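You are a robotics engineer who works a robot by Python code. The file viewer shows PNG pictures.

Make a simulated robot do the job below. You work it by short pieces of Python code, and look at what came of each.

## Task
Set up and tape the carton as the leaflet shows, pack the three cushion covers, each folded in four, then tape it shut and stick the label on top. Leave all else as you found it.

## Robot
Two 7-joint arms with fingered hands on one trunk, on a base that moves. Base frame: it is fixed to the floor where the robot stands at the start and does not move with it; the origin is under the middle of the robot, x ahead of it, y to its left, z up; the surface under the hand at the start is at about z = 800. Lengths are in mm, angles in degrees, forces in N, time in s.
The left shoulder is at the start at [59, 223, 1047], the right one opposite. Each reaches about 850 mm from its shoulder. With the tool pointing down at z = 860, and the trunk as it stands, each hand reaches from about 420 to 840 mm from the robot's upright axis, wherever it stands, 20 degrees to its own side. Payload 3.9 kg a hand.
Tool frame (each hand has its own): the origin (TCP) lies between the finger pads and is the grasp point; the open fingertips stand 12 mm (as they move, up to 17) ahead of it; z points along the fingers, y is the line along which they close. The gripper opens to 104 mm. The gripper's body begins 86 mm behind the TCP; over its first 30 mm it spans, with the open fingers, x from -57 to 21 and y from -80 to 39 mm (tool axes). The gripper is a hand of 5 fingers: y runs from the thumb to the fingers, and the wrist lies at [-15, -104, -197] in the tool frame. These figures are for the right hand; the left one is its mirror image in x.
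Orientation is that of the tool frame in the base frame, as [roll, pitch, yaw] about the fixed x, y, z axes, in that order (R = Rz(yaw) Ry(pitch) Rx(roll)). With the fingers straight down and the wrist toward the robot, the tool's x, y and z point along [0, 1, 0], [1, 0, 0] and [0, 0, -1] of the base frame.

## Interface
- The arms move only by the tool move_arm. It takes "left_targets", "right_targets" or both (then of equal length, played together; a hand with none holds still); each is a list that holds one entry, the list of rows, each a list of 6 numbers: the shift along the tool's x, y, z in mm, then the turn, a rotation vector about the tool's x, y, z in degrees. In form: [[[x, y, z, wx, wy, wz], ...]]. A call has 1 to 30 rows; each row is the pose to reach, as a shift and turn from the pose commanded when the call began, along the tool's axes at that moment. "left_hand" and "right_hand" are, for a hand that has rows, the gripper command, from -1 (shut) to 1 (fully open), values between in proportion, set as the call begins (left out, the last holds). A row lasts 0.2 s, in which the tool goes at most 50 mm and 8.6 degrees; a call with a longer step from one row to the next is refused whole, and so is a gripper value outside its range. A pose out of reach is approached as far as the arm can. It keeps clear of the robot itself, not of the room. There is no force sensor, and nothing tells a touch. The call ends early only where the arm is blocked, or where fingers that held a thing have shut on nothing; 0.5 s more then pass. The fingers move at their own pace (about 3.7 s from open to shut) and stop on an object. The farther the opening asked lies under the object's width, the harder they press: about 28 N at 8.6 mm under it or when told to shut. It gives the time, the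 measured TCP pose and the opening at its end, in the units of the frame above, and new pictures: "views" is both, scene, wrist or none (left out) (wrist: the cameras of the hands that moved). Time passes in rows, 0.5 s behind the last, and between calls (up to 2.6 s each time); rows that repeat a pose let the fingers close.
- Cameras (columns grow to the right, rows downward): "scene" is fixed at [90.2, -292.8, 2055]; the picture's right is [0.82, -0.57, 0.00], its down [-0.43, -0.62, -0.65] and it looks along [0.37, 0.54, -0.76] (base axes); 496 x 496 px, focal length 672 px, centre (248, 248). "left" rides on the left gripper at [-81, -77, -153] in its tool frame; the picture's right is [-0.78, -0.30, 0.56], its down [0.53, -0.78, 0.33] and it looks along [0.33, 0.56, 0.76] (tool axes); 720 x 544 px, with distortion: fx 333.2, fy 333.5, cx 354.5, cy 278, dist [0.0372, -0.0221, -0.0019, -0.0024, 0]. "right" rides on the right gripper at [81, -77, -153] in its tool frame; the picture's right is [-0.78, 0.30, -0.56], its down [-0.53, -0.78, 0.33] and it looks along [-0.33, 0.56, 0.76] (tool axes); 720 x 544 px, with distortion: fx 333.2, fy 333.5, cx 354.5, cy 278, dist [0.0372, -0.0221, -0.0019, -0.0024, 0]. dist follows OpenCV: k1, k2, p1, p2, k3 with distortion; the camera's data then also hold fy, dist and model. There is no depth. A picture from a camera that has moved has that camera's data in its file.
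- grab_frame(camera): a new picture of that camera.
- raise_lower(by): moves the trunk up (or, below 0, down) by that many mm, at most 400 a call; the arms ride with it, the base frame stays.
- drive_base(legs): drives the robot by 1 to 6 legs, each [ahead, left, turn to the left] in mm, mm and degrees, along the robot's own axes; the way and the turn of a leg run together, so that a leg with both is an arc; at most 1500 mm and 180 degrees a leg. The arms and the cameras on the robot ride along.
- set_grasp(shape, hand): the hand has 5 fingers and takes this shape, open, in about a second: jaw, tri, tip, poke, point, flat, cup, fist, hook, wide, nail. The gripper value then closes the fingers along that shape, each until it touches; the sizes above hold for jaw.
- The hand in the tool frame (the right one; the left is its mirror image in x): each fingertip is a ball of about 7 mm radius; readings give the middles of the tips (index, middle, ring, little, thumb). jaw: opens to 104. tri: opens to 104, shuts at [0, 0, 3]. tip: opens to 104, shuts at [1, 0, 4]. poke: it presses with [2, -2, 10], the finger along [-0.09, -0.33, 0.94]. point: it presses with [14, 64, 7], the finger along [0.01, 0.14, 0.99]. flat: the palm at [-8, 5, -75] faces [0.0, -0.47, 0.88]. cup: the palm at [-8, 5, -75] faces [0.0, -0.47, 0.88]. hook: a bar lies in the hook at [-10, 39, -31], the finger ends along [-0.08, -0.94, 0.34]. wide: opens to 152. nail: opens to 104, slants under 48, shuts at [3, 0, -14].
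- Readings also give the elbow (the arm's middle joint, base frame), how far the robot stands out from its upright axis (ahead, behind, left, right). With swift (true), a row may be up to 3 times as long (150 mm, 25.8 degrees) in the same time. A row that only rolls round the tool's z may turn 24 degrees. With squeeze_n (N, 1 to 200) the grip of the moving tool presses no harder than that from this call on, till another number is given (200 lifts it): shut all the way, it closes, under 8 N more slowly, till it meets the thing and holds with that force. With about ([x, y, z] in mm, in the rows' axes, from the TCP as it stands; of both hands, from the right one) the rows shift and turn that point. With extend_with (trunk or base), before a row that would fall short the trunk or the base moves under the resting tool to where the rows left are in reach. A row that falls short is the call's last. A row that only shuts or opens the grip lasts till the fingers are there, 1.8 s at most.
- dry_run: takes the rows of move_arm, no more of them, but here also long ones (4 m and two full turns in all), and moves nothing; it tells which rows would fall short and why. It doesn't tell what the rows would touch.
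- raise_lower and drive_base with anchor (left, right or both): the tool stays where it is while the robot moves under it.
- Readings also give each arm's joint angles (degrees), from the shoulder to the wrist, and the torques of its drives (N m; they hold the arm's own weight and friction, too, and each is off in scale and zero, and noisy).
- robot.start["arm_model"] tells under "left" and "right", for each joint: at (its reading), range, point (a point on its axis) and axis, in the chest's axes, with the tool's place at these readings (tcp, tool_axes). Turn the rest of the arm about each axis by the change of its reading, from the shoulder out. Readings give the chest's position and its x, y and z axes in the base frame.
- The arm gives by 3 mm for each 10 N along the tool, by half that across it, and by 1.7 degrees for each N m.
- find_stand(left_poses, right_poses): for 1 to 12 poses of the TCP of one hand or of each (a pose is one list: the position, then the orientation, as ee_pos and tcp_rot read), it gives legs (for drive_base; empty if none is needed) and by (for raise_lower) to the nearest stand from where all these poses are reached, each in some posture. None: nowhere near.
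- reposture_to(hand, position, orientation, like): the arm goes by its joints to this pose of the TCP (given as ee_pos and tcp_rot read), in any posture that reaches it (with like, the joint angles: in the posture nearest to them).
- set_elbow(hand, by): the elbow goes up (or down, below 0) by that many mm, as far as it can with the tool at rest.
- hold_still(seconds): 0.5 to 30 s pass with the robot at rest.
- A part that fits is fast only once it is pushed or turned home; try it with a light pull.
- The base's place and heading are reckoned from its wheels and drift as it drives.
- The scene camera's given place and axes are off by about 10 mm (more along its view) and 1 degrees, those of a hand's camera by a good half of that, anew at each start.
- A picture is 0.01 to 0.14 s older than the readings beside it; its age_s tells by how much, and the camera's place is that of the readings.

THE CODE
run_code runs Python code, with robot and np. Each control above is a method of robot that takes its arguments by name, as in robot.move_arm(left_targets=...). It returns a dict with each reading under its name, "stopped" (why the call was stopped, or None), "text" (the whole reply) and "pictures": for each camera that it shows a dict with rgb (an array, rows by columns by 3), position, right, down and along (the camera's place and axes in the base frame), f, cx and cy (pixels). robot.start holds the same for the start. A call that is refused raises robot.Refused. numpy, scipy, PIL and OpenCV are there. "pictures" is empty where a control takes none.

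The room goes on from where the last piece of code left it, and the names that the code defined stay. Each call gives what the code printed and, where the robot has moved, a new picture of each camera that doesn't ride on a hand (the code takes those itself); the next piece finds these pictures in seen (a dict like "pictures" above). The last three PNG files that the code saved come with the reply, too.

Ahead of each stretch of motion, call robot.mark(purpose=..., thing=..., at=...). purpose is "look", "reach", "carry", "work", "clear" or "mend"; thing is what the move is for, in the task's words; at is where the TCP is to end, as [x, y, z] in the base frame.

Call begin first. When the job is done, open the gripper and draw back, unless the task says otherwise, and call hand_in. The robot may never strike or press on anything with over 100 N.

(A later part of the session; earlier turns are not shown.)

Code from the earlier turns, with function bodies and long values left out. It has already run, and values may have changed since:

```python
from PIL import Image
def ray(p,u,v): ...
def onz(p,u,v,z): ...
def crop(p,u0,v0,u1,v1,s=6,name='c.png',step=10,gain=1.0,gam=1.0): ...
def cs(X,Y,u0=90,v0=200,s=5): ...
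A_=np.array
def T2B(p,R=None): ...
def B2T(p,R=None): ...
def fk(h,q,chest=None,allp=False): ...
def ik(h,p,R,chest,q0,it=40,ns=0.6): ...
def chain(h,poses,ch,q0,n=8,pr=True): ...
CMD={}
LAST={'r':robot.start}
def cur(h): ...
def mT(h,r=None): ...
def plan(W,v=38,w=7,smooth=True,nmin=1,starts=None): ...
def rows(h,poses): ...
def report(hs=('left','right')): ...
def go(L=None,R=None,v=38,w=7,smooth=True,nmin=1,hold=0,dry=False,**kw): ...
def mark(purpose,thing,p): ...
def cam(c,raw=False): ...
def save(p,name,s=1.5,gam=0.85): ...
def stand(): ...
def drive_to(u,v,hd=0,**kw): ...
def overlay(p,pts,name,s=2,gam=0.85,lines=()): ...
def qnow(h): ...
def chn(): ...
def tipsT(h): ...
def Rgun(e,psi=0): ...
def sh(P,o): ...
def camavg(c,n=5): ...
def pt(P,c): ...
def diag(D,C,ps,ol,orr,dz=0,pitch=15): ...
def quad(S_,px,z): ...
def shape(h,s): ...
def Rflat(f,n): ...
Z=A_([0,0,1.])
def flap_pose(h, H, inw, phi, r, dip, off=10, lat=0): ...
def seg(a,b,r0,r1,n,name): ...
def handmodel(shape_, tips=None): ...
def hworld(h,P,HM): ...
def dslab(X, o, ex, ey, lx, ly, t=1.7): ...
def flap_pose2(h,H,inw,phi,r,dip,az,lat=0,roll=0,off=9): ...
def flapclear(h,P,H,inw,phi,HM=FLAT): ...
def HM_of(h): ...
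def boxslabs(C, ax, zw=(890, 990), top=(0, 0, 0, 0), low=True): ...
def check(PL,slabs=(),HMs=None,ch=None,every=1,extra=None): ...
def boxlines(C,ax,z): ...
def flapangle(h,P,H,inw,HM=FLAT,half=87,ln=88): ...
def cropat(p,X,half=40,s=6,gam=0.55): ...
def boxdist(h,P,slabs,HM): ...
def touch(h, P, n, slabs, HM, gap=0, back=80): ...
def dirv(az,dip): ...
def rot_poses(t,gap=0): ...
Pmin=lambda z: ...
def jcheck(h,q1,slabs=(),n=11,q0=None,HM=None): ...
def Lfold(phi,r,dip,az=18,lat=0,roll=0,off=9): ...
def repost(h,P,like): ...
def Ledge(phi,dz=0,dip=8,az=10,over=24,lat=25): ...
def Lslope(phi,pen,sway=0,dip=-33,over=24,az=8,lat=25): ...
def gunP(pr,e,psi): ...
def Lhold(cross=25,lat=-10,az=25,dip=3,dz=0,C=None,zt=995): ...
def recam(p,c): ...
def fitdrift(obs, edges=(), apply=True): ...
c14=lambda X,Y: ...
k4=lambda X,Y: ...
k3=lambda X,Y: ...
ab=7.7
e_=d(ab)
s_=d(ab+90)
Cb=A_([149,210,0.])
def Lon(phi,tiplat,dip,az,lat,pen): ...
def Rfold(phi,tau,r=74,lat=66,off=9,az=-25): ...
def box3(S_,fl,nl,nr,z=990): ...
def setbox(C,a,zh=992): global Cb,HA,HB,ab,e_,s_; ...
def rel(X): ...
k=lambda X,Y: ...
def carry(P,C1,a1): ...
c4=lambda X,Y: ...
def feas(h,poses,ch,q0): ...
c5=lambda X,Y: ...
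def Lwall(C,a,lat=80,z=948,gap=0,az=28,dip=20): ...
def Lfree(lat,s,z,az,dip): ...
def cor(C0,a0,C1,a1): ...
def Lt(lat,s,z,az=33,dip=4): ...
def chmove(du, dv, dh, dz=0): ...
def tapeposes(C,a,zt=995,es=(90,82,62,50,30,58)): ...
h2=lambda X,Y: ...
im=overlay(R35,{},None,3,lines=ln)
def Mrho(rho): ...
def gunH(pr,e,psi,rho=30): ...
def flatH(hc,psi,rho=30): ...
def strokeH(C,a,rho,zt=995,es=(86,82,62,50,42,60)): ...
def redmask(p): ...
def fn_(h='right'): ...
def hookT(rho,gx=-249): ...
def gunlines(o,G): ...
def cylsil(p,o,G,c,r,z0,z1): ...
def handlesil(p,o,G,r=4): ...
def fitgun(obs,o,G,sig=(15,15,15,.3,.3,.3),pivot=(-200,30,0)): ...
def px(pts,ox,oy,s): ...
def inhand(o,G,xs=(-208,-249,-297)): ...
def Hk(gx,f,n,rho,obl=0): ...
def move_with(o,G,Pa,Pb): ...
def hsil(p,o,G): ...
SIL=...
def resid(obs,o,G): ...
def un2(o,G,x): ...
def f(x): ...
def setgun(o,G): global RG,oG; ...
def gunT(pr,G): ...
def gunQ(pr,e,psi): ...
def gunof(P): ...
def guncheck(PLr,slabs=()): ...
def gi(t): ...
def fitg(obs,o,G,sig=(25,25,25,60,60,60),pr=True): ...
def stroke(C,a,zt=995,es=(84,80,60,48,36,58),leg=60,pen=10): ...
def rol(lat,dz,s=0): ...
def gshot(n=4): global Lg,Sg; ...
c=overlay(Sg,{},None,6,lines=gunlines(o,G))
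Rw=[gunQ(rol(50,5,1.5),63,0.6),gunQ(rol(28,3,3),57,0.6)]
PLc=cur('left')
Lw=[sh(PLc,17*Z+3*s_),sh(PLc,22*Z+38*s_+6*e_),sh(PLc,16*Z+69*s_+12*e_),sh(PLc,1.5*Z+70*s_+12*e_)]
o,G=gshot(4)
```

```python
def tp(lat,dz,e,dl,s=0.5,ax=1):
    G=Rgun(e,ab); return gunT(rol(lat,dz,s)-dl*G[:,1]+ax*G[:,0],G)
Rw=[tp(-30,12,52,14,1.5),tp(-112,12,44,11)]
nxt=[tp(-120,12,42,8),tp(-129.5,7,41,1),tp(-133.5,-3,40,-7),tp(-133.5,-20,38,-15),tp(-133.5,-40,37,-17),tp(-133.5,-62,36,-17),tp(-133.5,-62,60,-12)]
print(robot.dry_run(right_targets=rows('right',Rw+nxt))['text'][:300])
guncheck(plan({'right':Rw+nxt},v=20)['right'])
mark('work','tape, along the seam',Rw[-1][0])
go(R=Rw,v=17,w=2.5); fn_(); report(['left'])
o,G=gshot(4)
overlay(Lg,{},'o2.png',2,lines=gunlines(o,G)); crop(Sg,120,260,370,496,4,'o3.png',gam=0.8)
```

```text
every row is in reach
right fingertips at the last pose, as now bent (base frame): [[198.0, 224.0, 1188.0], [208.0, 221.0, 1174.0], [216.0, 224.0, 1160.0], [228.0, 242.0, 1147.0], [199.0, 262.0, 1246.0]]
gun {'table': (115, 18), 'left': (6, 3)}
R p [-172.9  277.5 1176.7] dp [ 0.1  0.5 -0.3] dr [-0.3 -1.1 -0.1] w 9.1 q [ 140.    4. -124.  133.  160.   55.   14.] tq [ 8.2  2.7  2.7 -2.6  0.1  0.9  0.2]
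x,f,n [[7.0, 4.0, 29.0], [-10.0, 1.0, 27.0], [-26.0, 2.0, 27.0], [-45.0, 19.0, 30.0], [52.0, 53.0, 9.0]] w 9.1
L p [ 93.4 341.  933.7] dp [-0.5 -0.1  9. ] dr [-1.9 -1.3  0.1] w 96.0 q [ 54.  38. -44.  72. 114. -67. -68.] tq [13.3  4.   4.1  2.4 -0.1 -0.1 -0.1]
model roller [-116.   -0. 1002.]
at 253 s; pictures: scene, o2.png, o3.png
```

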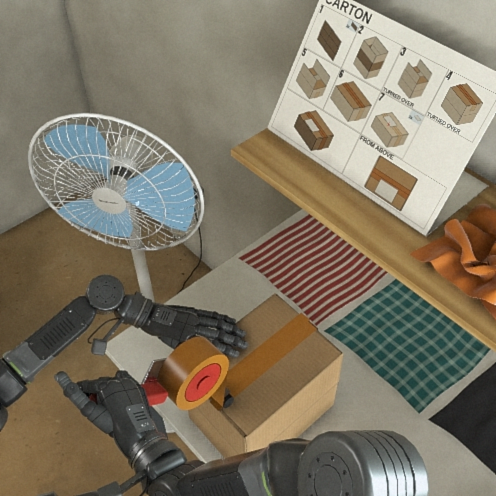

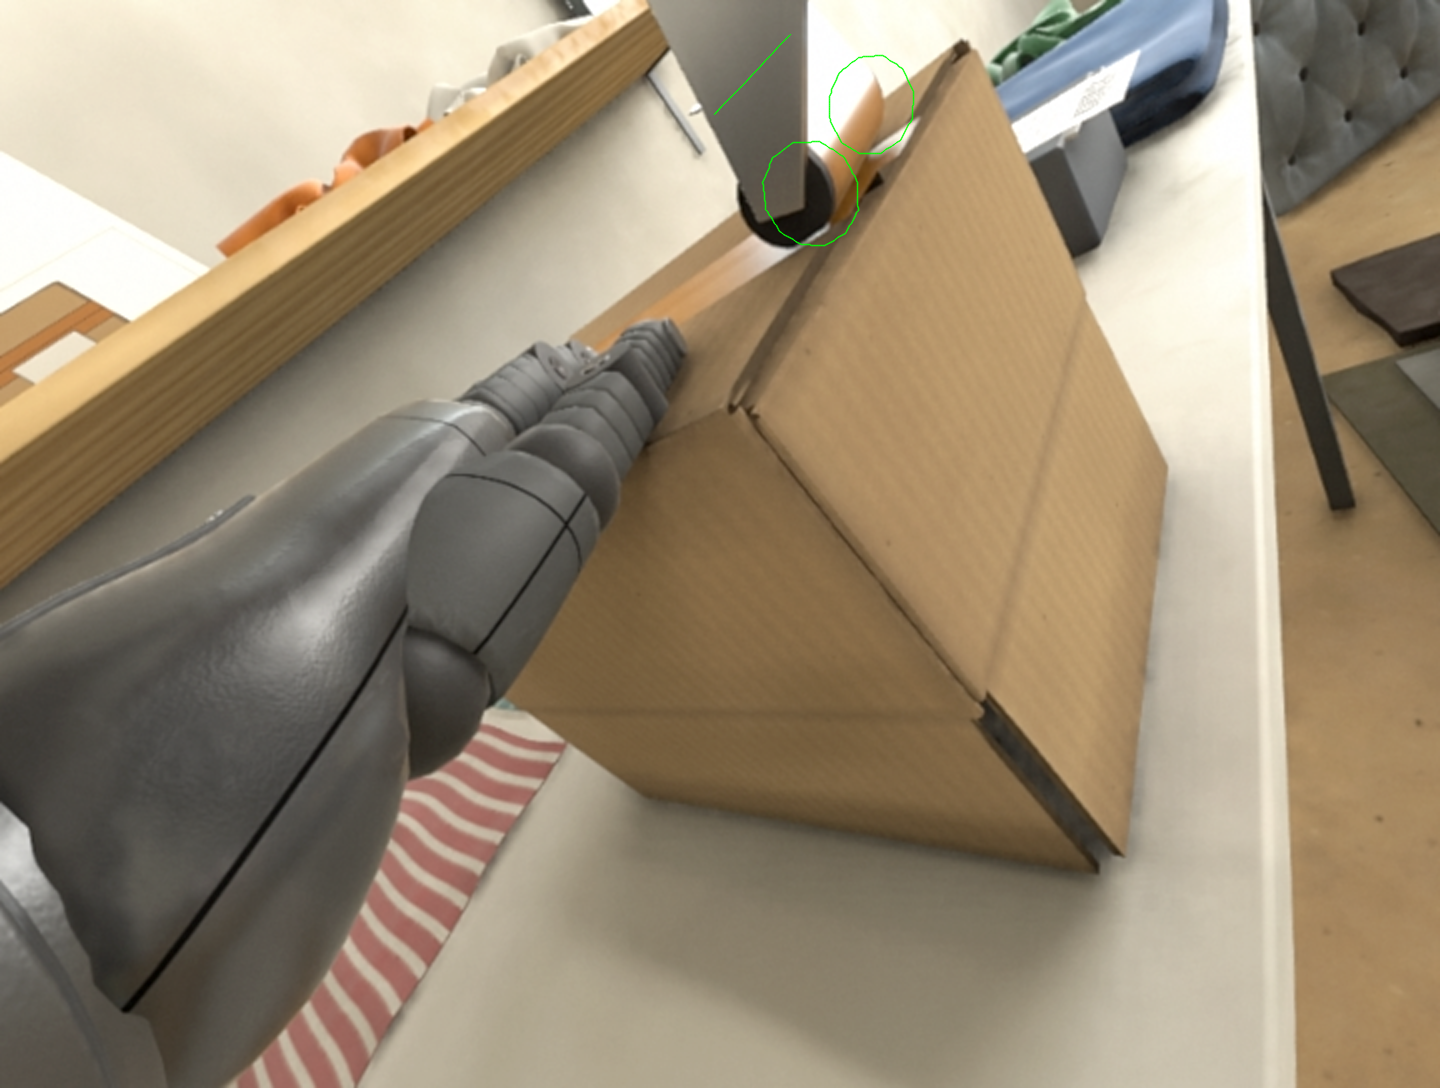

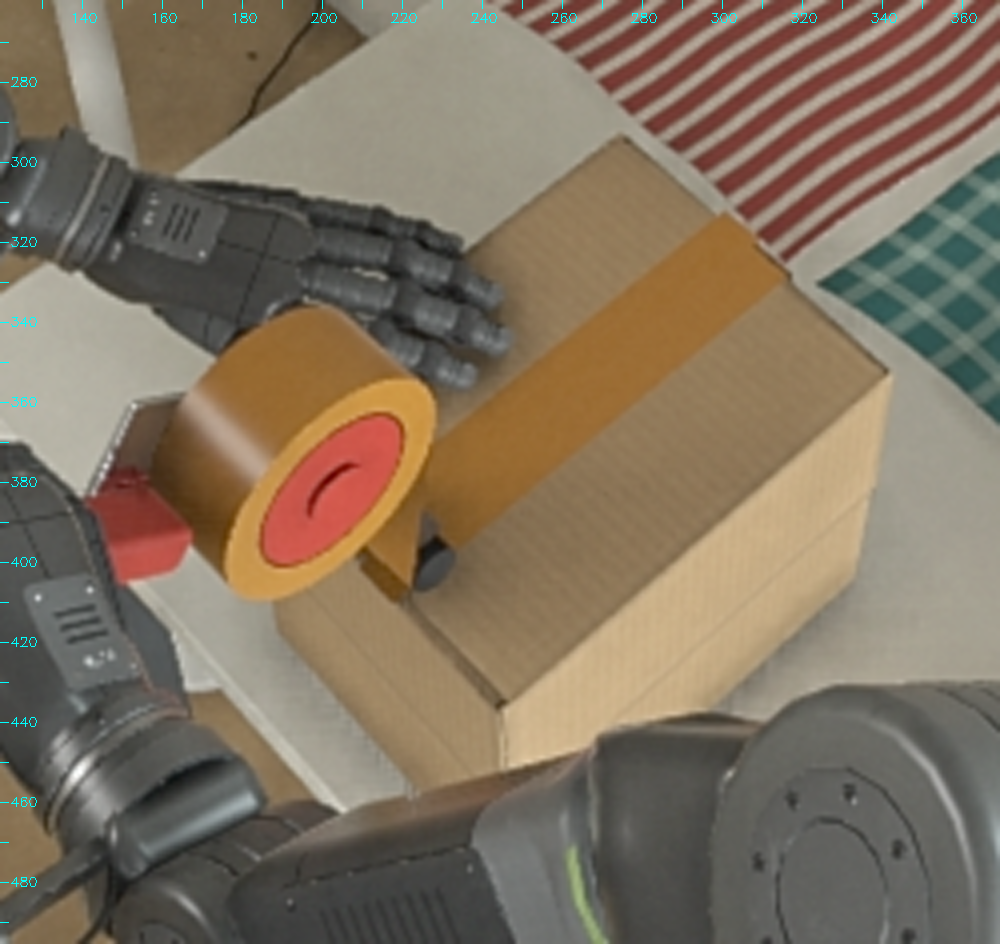

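```python
def ons(p,u,v,s):
    o_,d_=ray(p,u,v); return o_+d_*((s-(o_-Cb)@s_)/(d_@s_))
print('roller',rel(ons(Lg,*h2(787,198),26)),'near wall',rel(ons(Lg,*h2(760,416),88)),rel(ons(Lg,*h2(986,700),88)))
Rw=[tp(-122,12,42,8),tp(-131,7,41,1),tp(-134,-3,40,-6),tp(-133.5,-20,38,-14),tp(-133.5,-40,37,-16),tp(-133.5,-60,36,-16)]
mark('work','tape, down the near end wall',Rw[-1][0])
go(R=Rw,v=8,w=2.5); fn_(); report(['left'])
o,G=gshot(4)
overlay(Lg,{},'o2.png',2,lines=gunlines(o,G)); crop(Sg,120,260,370,496,4,'o3.png',gam=0.8)
```

```text
roller [-111.   26. 1005.] near wall [-118.   88.  986.] [-118.   88.  885.]
R p [-199.6  277.  1097.8] dp [0.5 0.3 2.9] dr [-0.6 -6.4 -0.1] w 9.3 q [ 123.   -1. -123.  135.  160.   66.  -15.] tq [ 5.4  1.7  2.1  0.2  1.2 -0.3  1.8]
x,f,n [[6.0, 3.0, 31.0], [-10.0, 1.0, 28.0], [-27.0, 3.0, 27.0], [-45.0, 19.0, 32.0], [53.0, 52.0, 11.0]] w 9.3
L p [ 92.4 341.1 933.2] dp [-1.5 -0.   8.5] dr [-1.8 -1.1  0.1] w 0.0 q [ 54.  38. -44.  72. 114. -67. -68.] tq [13.7  3.4  4.5  2.8  0.2  0.1 -0.2]
model roller [-108.   -1.  978.]
at 256 s; pictures: scene, o2.png, o3.png
```

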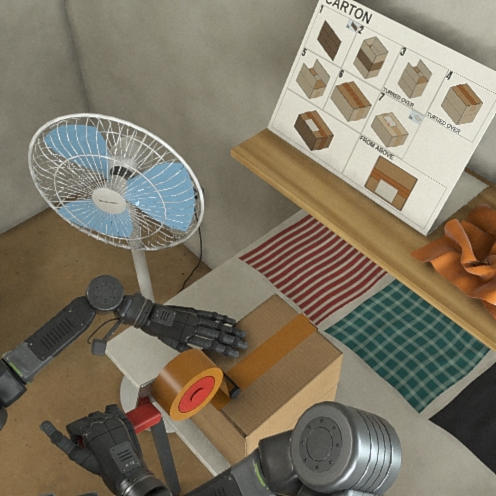

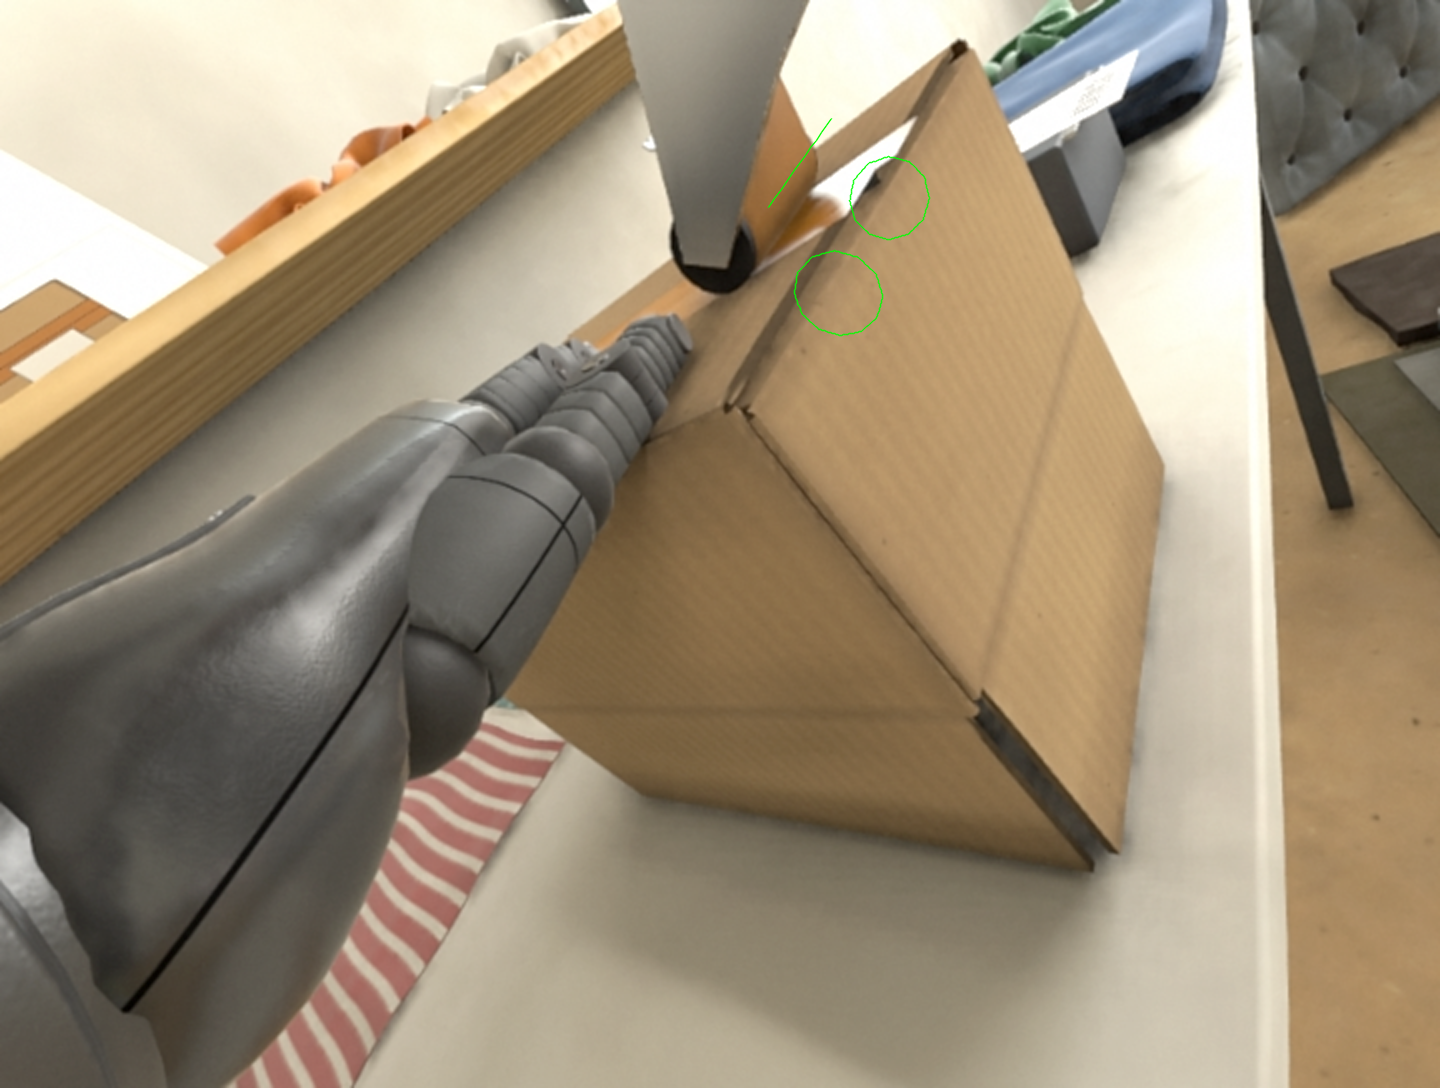

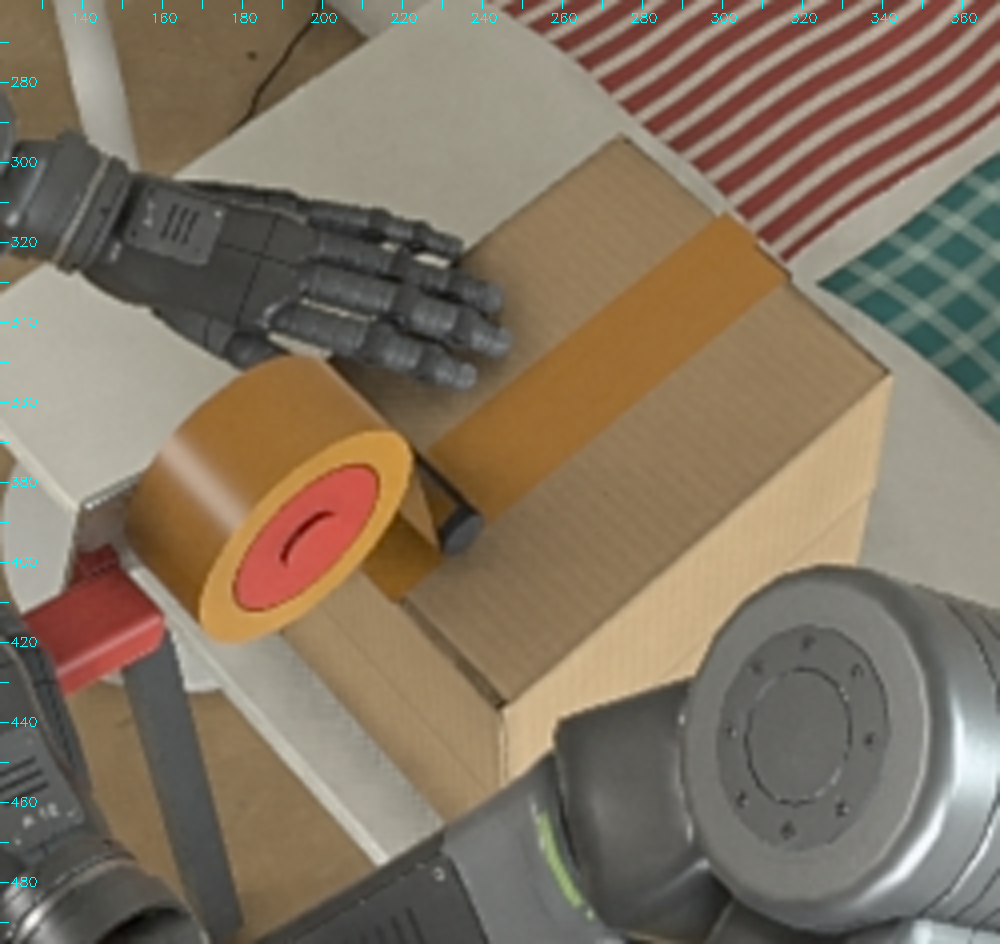

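```python
print('roller',rel(ons(Lg,*h2(713,252),26)))
Rw=[tp(-133.5,-30,38,-10),tp(-122,12,42,8)]
mark('mend','tape gun, roller back to the near edge',Rw[-1][0])
go(R=Rw,v=12,w=2.5); fn_(); report(['left'])
o,G=gshot(4)
overlay(Lg,{},'o2.png',2,lines=gunlines(o,G)); c=overlay(Sg,{},None,6,lines=gunlines(o,G)); Image.fromarray(c[320*6:496*6,90*6:290*6]).save('o3.png')
```

```text
roller [ -86.   26. 1004.]
R p [-186.7  277.6 1170.4] dp [ 0.1  0.8 -1.2] dr [0.2 0.4 0.1] w 8.7 q [ 136.    5. -120.  134.  163.   56.    6.] tq [ 9.7  3.9  5.9 -3.2 -0.4  1.6 -0.2]
x,f,n [[7.0, 2.0, 28.0], [-10.0, 1.0, 27.0], [-26.0, 2.0, 27.0], [-45.0, 18.0, 32.0], [52.0, 53.0, 9.0]] w 8.7
L p [ 93.3 340.8 933.4] dp [-0.5 -0.3  8.7] dr [-1.9 -1.1 -0. ] w 96.0 q [ 54.  38. -44.  72. 114. -67. -68.] tq [13.5  4.6  4.5  2.7 -0.   0.2 -0.1]
model roller [-128.    2.  997.]
at 258 s; pictures: scene, o2.png, o3.png
```

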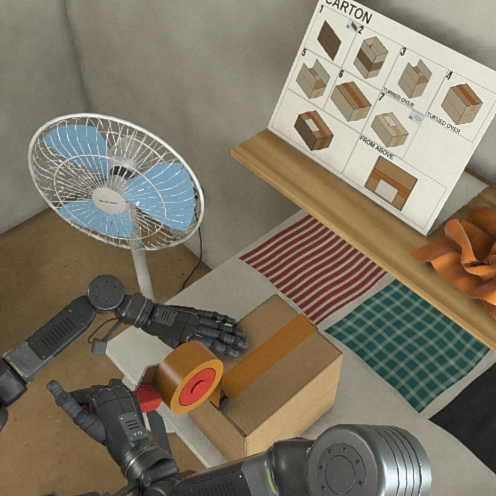

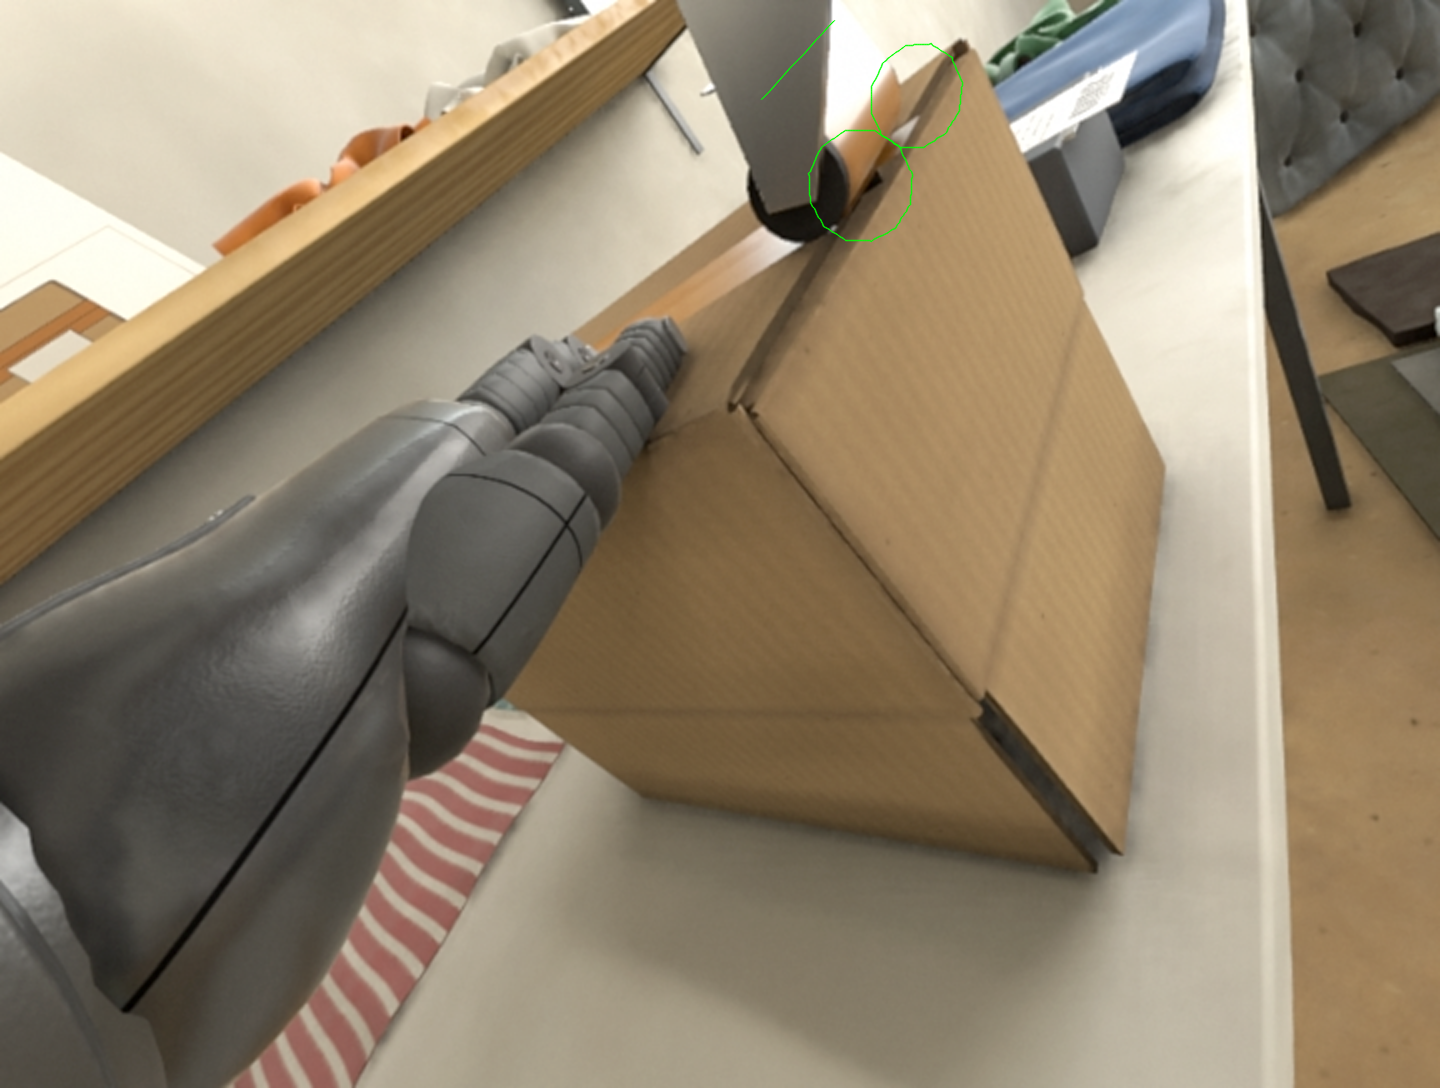

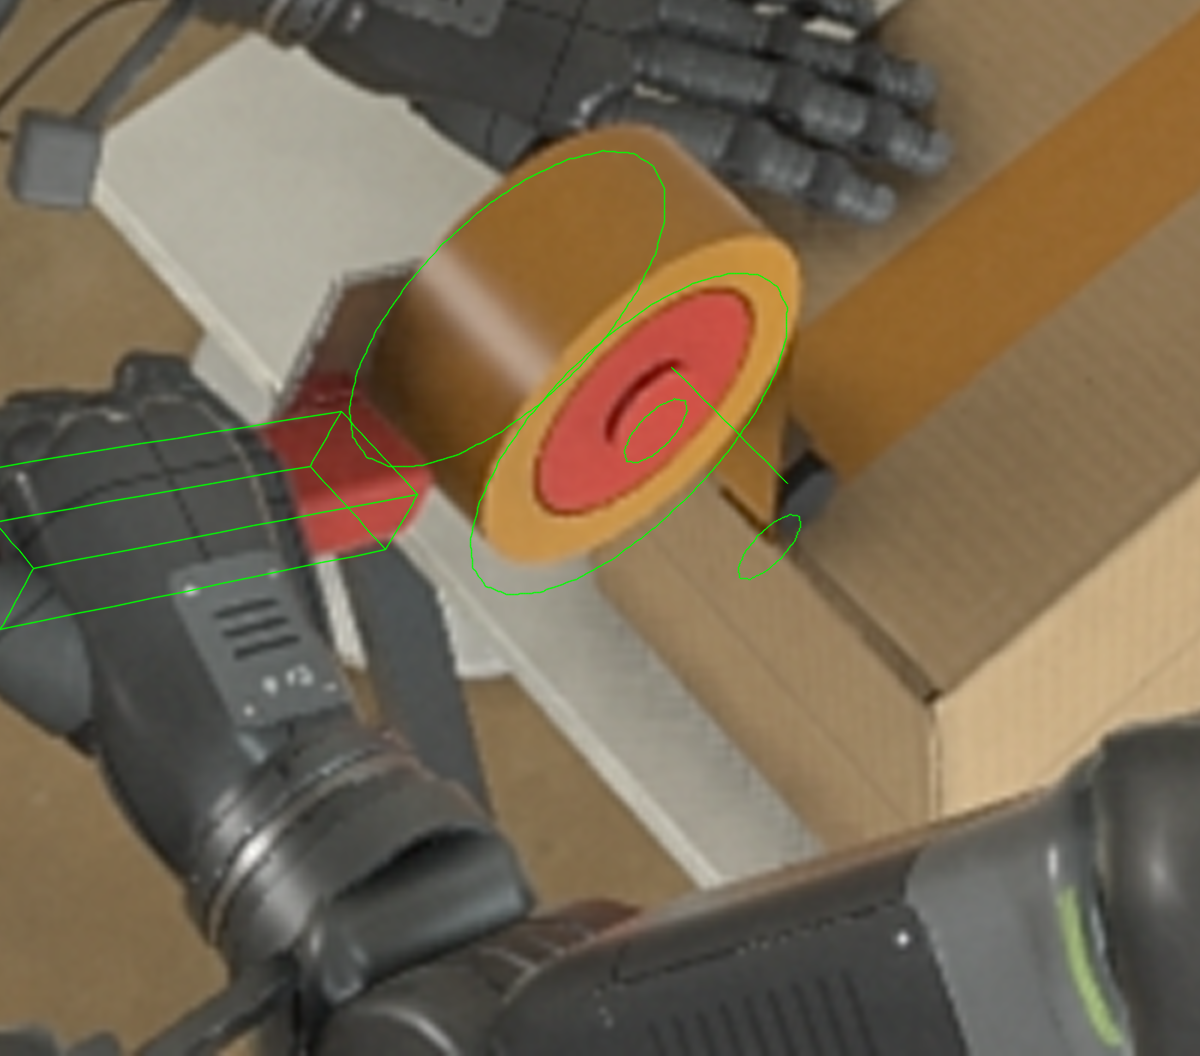

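```python
SIL['rl']=lambda p,o,G:cylsil(p,o,G,(0,0),12.3,-25,-25); SIL['rr']=lambda p,o,G:cylsil(p,o,G,(0,0),12.3,26,26)
obs=[(Lg,'rl',px([(749,190),(765,226),(800,242),(835,225),(848,185),(832,147)],0,0,2)),(Lg,'roller',px([(900,95),(893,67)],0,0,2)),
 (Sg,'roll',px([(630,125),(520,165),(420,265),(720,190),(800,280),(785,370),(650,505),(540,565),(450,505)],90,320,6)),
 (Sg,'top',px([(486,510),(545,400),(660,280),(750,238)],90,320,6)),(Sg,'hub',px([(535,470),(570,515),(680,445),(753,325),(720,289),(600,360)],90,320,6)),
 (Sg,'rr',px([(835,480),(815,515)],90,320,6)),(Sg,'handle',px([(432,485),(390,540),(320,553)],90,320,6))]
o9,G9=fitg(obs,o,G,sig=(8,8,8,20,20,20)); print(rel(o9)); inhand(o9,G9,(-235,-272,-297))
print(rel(ons(Lg,*h2(799,191),26)))
```

```text
res [ 0.8 -0.  -0.2  0.2 -0.1  0.   0.7 -0.  -0.3 -0.8 -0.6  0.2 -0.2 -1.7  1.1  0.1 -0.2 -0.1  1.6  0.9 -0.  -0.5  0.1  0.9  0.  -0.  -0.3 -0.   0.   0.5 -0.7
  0.3]
roller [  42.8  230.4 1005.3] e 39.1 psi 1.7 lean 0.1
[-115.    2. 1005.]
handle x,f,n [[-47.4, 2.6, 5.0], [-10.4, 1.6, 4.7], [14.6, 0.9, 4.5]]
rho -36.9
[-115.   26. 1004.]
at 258 s; pictures: none, as the robot has not moved
```

```python
setgun(o9,G9); CMD['right']=CMD['right']
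Rw=[tp(-124,9,39,3,1,0),tp(-134,4,38,3,0.5,0),tp(-139,-5,37,3,0.5,0),tp(-138,-15,36,2,0.5,0)]
mark('work','tape, over the near edge',Rw[-1][0])
go(R=Rw,v=7,w=2.5); fn_()
o,G=gshot(2)
im=overlay(Lg,{},None,3,lines=gunlines(o,G)); Image.fromarray(im[:900,900:1800]).save('o2.png')
```

```text
right hand would fall short: row 4, 5, 6, 7, 8, 9 (row 4: the arm would meet the robot's body; short by 3.0 mm and 0.0 degrees; another posture of the arm reaches the last pose; with extend_with the robot looks for a place from which the rows are in reach)
right fingertips at the last pose, as now bent (base frame): [[90.0, 208.0, 1155.0], [104.0, 208.0, 1145.0], [117.0, 211.0, 1136.0], [132.0, 230.0, 1127.0], [72.0, 245.0, 1212.0]]
Traceback (most recent call last):
  File "code168", line 5, in <module>
    go(R=Rw,v=7,w=2.5); fn_()
    ~~^^^^^^^^^^^^^^^^
  File "code10", line 76, in go
    return play(PL,**kw)
  File "code10", line 58, in play
    if 'would fall short' in dr['text'] and any('would fall short' in k_ for k_ in dr): print(dr['text']); raise RuntimeError('dry run')
                                                                                                           ^^^^^^^^^^^^^^^^^^^^^^^^^^^^^
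RuntimeError: dry run
at 258 s; pictures: scene
```

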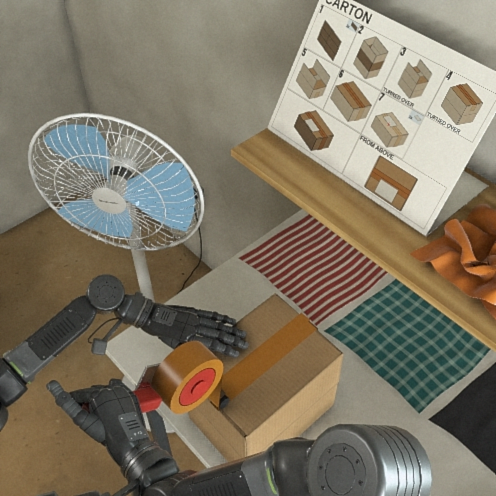

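```python
print(B2T(A_(LAST['r']['right_elbow'])).round())
q=qnow('right'); ch=chn()
for q0 in (q,[100,30,-95,133,130,10,40],[64,20,-64,130,25,-45,100]):
    q1,e=ik('right',*T2B(*cur('right')),ch,q0); print(q1.round(),round(e),B2T(fk('right',q1,ch,True)[2][3]).round())
keepR=cur('right'); mR=mT('right')
mark('work','tape, over the near edge',keepR[0])
r=robot.set_elbow(hand='right',by=-260); LAST['r']=r; print(r['stopped']); report(); print(B2T(A_(r['right_elbow'])).round())
go(R=Rw,v=7,w=2.5,dry=True);
```

```text
[ -23. -123. 1401.]
[ 136.    4. -120.  134.  164.   56.    6.] 0 [ -26. -122. 1405.]
[ 140.    2. -123.  134.  163.   57.   11.] 0 [ -43. -116. 1418.]
[ 69.  11. -70. 134.  16. -56.  95.] 0 [  44. -132. 1061.]
None
L p [ 93.5 341.  933.7] dp [-0.4 -0.1  9. ] dr [-1.8 -1.2 -0. ] w 96.0 q [ 54.  38. -44.  72. 114. -67. -68.] tq [12.6  4.3  4.5  2.6 -0.1  0.3 -0.1]
R p [-187.2  278.2 1171.3] dp [-0.5  1.4 -0.3] dr [0.1 0.  0.1] w 8.6 q [ 136.    5. -120.  134.  164.   56.    6.] tq [ 9.5  3.5  5.1 -3.2 -0.5  1.8 -0.3]
[ -24. -123. 1403.]
9 rows: right hand would fall short: row 4, 5, 6, 7, 8, 9 (row 4: the arm would meet the robot's body; short by 3.0 mm and 0.0 degrees; another posture of the arm reaches the last pose; with extend_with the robot looks for a place from which the rows are in reach)
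right fingertips at the last pose, as now bent (base frame): [[90.0, 208.0, 1155.0], [104.0, 208.0, 1145.0], [117.0, 211.0, 1136.0], [131.0, 229.0, 1127.0], [72.0, 245.0, 1212.0]]
at 259 s; pictures: scene
```

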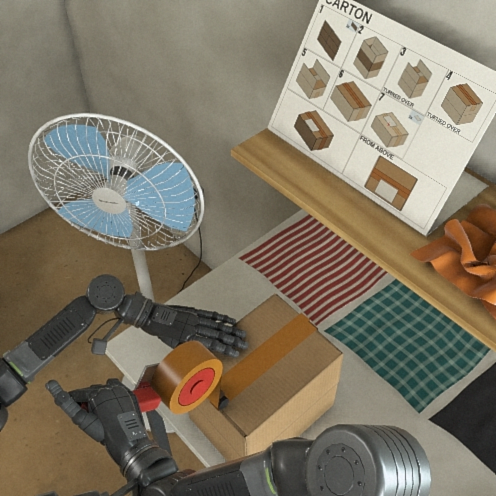

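```python
ch0=chn(); (su,sv),sh0=stand()
rest=[cur('right'),tp(-139,-5,37,3),tp(-133.5,-30,35,-15),tp(-133.5,-62,35,-15),tp(-133.5,-62,62,-10),tp(-180,-30,62,0)]
for du,dv,dh in ((0,0,0),(-50,0,0),(-80,0,0),(-70,0,-8),(-60,30,-12),(-90,30,0),(-70,-20,0),(-60,0,8)):
    ch=chmove(du,dv,dh); q=qnow('right'); o=[]
    for P in rest:
        q,w,m=chain('right',[T2B(*P)],ch,q,n=4,pr=False); c=(T2B(pt(P,[81,-77,-153]))-ch[0])@ch[1]; o.append((round(w),round(q[4]),round(q[0]),round(c[0])))
    ql,el=ik('left',*T2B(*cur('left')),ch,qnow('left'),60)
    print(du,dv,dh,o,'L',round(el),ql.round())
```

```text
0 0 0 [(0, 163, 137, 179), (4, 164, 151, 148), (0, 163, 137, 156), (0, 160, 123, 157), (0, 155, 123, 277), (0, 164, 136, 225)] L 0 [ 54.  38. -45.  71. 112. -68. -68.]
-50 0 0 [(0, 155, 134, 225), (0, 159, 131, 194), (0, 156, 126, 202), (0, 152, 118, 204), (0, 148, 117, 323), (0, 157, 130, 271)] L 0 [ 61.  29. -46.  55. 111. -71. -73.]
-80 0 0 [(0, 149, 131, 253), (0, 154, 128, 222), (0, 151, 124, 230), (0, 148, 116, 231), (0, 143, 114, 351), (0, 152, 127, 299)] L 0 [ 66.  23. -47.  43. 110. -73. -78.]
-70 0 -8 [(0, 146, 128, 236), (0, 151, 127, 204), (0, 148, 123, 212), (0, 146, 116, 213), (0, 139, 111, 339), (0, 148, 125, 284)] L 0 [ 57.  38. -43.  61. 112. -68. -71.]
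-60 30 -12 [(0, 143, 129, 216), (0, 149, 127, 183), (0, 146, 123, 191), (0, 143, 116, 192), (0, 135, 110, 320), (0, 145, 124, 264)] L 0 [ 50.  46. -41.  74. 112. -62. -64.]
-90 30 0 [(0, 146, 131, 250), (0, 151, 128, 220), (0, 148, 123, 228), (0, 145, 115, 229), (0, 140, 112, 349), (0, 150, 126, 297)] L 0 [ 65.  21. -48.  46. 109. -70. -75.]
-70 -20 0 [(0, 152, 131, 251), (0, 157, 129, 220), (0, 154, 124, 229), (0, 151, 116, 230), (0, 146, 114, 349), (0, 154, 127, 297)] L 0 [ 66.  24. -46.  42. 111. -75. -80.]
-60 0 8 [(0, 157, 136, 237), (0, 161, 131, 209), (0, 158, 126, 217), (0, 154, 116, 218), (0, 153, 119, 330), (0, 161, 132, 281)] L 0 [ 70.  12. -49.  34. 110. -76. -82.]
at 259 s; pictures: none, as the robot has not moved
```

```python
keepL=cur('left'); mL=mT('left'); mR=mT('right')
mark('work','tape, over the near edge',mR[0])
r=drive_to(su-65,sv+5,sh0-4,anchor='both')
dL=mT('left')[0]-mL[0]; CMD['left']=T2B(keepL[0]+dL,keepL[1]); print('moved',dL.round(1),(mT('right')[0]-mR[0]).round(1)); report()
o,G=gshot(4)
im=overlay(Lg,{},None,2,lines=gunlines(o,G)); Image.fromarray(im).save('o2.png')
print('corners L',onz(Lg,*h2(962,44),991),onz(Lg,*h2(742,407),991))
crop(Sg,150,260,370,460,4,'o3.png',gam=0.8)
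```

```text
stand (array([-424.1,   -4. ]), np.float64(18.3)) None
moved [-0.1 -0.9 -0.2] [ 0.3 -0.7 -0.6]
L p [ 93.3 340.1 933.5] dp [-0.4 -0.1  9. ] dr [-2.1 -1.2 -0.3] w 96.0 q [ 60.  33. -45.  58. 114. -69. -73.] tq [13.9  2.7  3.4  2.9 -0.  -0.2 -0.2]
R p [-186.9  277.5 1170.7] dp [0. 0. 0.] dr [0. 0. 0.] w 8.5 q [ 130.   12. -122.  126.  150.   43.   10.] tq [10.7  2.3  6.5 -4.  -0.4  1.7 -0.2]
model roller [-114.   -0. 1008.]
corners L [ 35.12 133.24 991.  ] [ 36.03 320.42 991.  ]
at 262 s; pictures: scene, o2.png, o3.png
```

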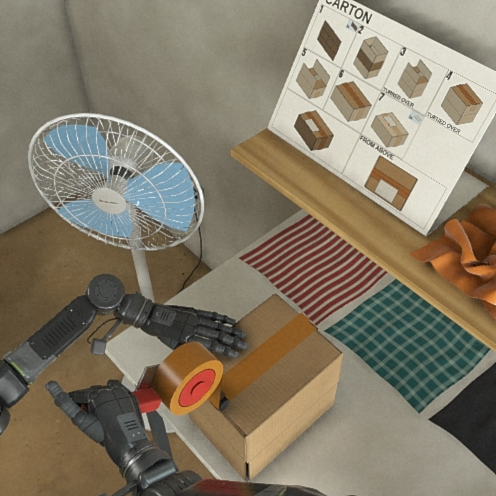

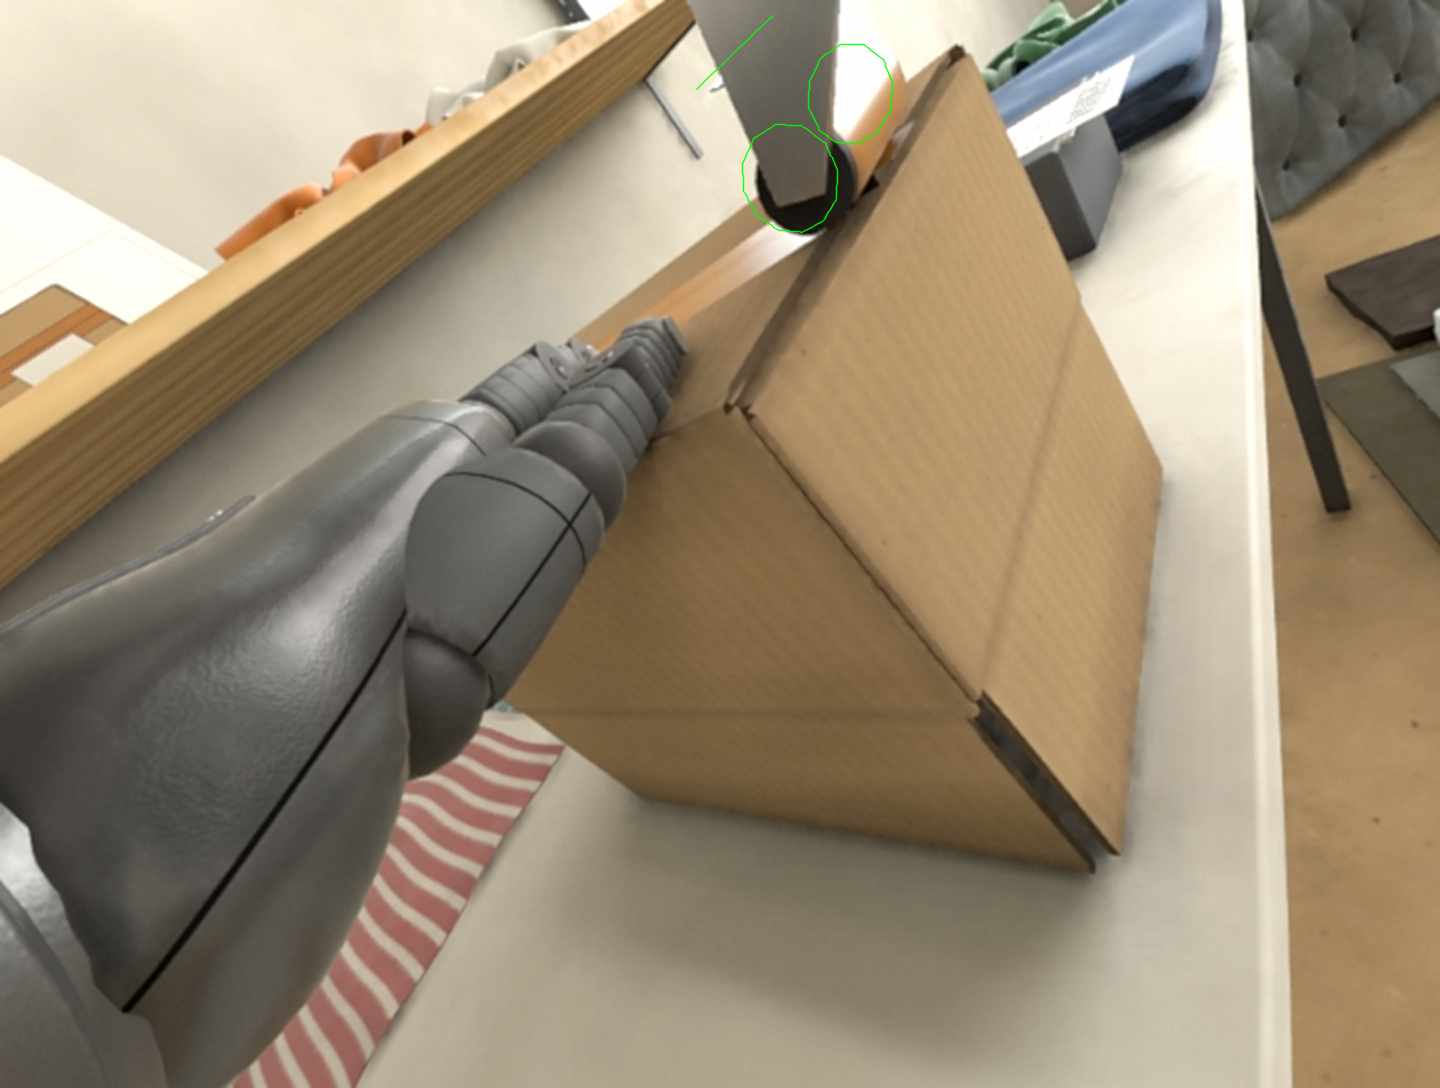

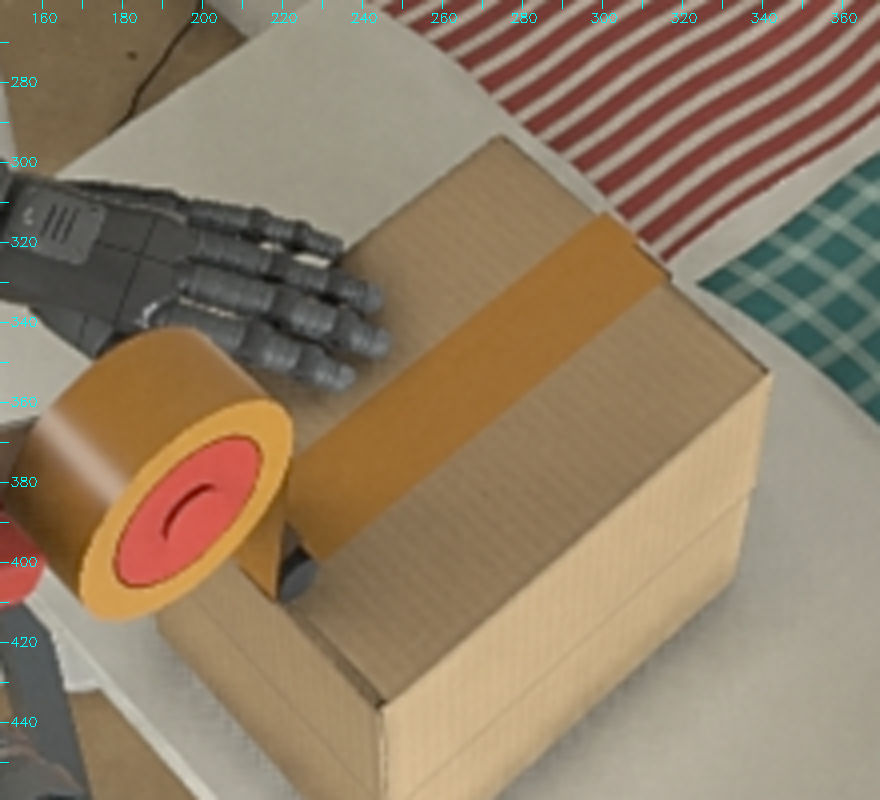

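```python
def fixroller(px2):
    global oG
    o,G=gunof(mT('right')); X=ons(Lg,*h2(*px2),(o-Cb)@s_+25)-25*s_; dd=X-o; print('roller',rel(X),'off gx,gy',(dd@G).round(1)[:2]); return X,G
X,G=fixroller((807,183)); setgun(X,G)
Rw=[tp(-126,9,39,3,1,0),tp(-135,3,38,3,0.5,0),tp(-139,-6,37,3,0.5,0),tp(-138,-16,36,2,0.5,0)]
go(R=Rw,v=7,w=2.5); fn_()
o,G=gshot(2)
im=overlay(Lg,{},None,3,lines=gunlines(o,G)); Image.fromarray(im[:900,900:1800]).save('o2.png')
```

```text
roller [-118.   -0. 1005.] off gx,gy [-1.2 -4.8]
R p [-214.9  279.6 1133.1] dp [ 0.  -0.1 -0.3] dr [ 0.1  0.2 -0.1] w 8.2 q [ 125.    6. -123.  130.  152.   54.    2.] tq [12.3  2.2  7.2 -3.2 -0.6  1.9 -0.4]
x,f,n [[7.0, 2.0, 28.0], [-10.0, -1.0, 27.0], [-26.0, 0.0, 27.0], [-44.0, 17.0, 32.0], [52.0, 53.0, 9.0]] w 8.2
model roller [-140.    1.  976.]
at 264 s; pictures: scene, o2.png
```

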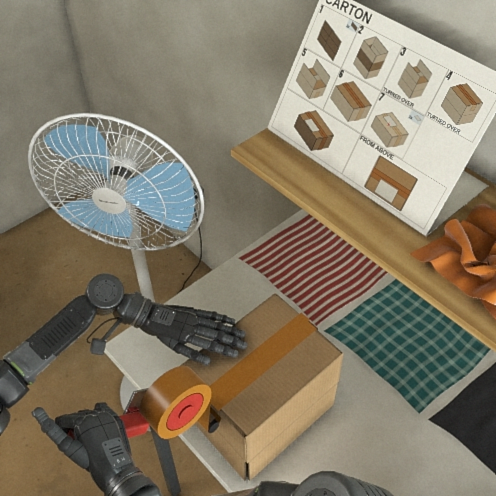

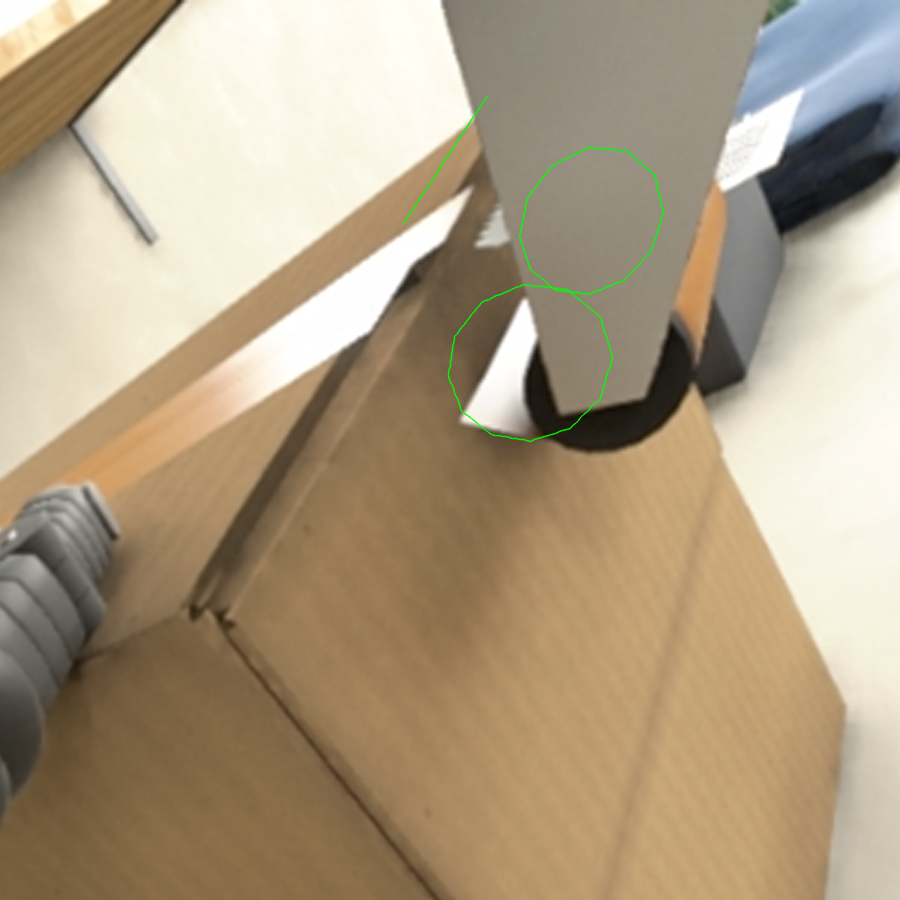

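```python
Lg=camavg('left',5); Sg=camavg('scene',8)
crop(Lg,390,20,560,190,7,'o2.png',gam=1.0); crop(Sg,170,370,260,470,11,'o3.png',gam=0.8)
print(rel(ons(Lg,300+462/3,420/3,24)),rel(ons(Lg,300+610/3,378/3,25)),rel(ons(Lg,300+478/3,243/3,25)))
```

```text
[-126.   24.  973.] [-149.   25.  968.] [-142.   25.  995.]
at 264 s; pictures: o2.png, o3.png
```

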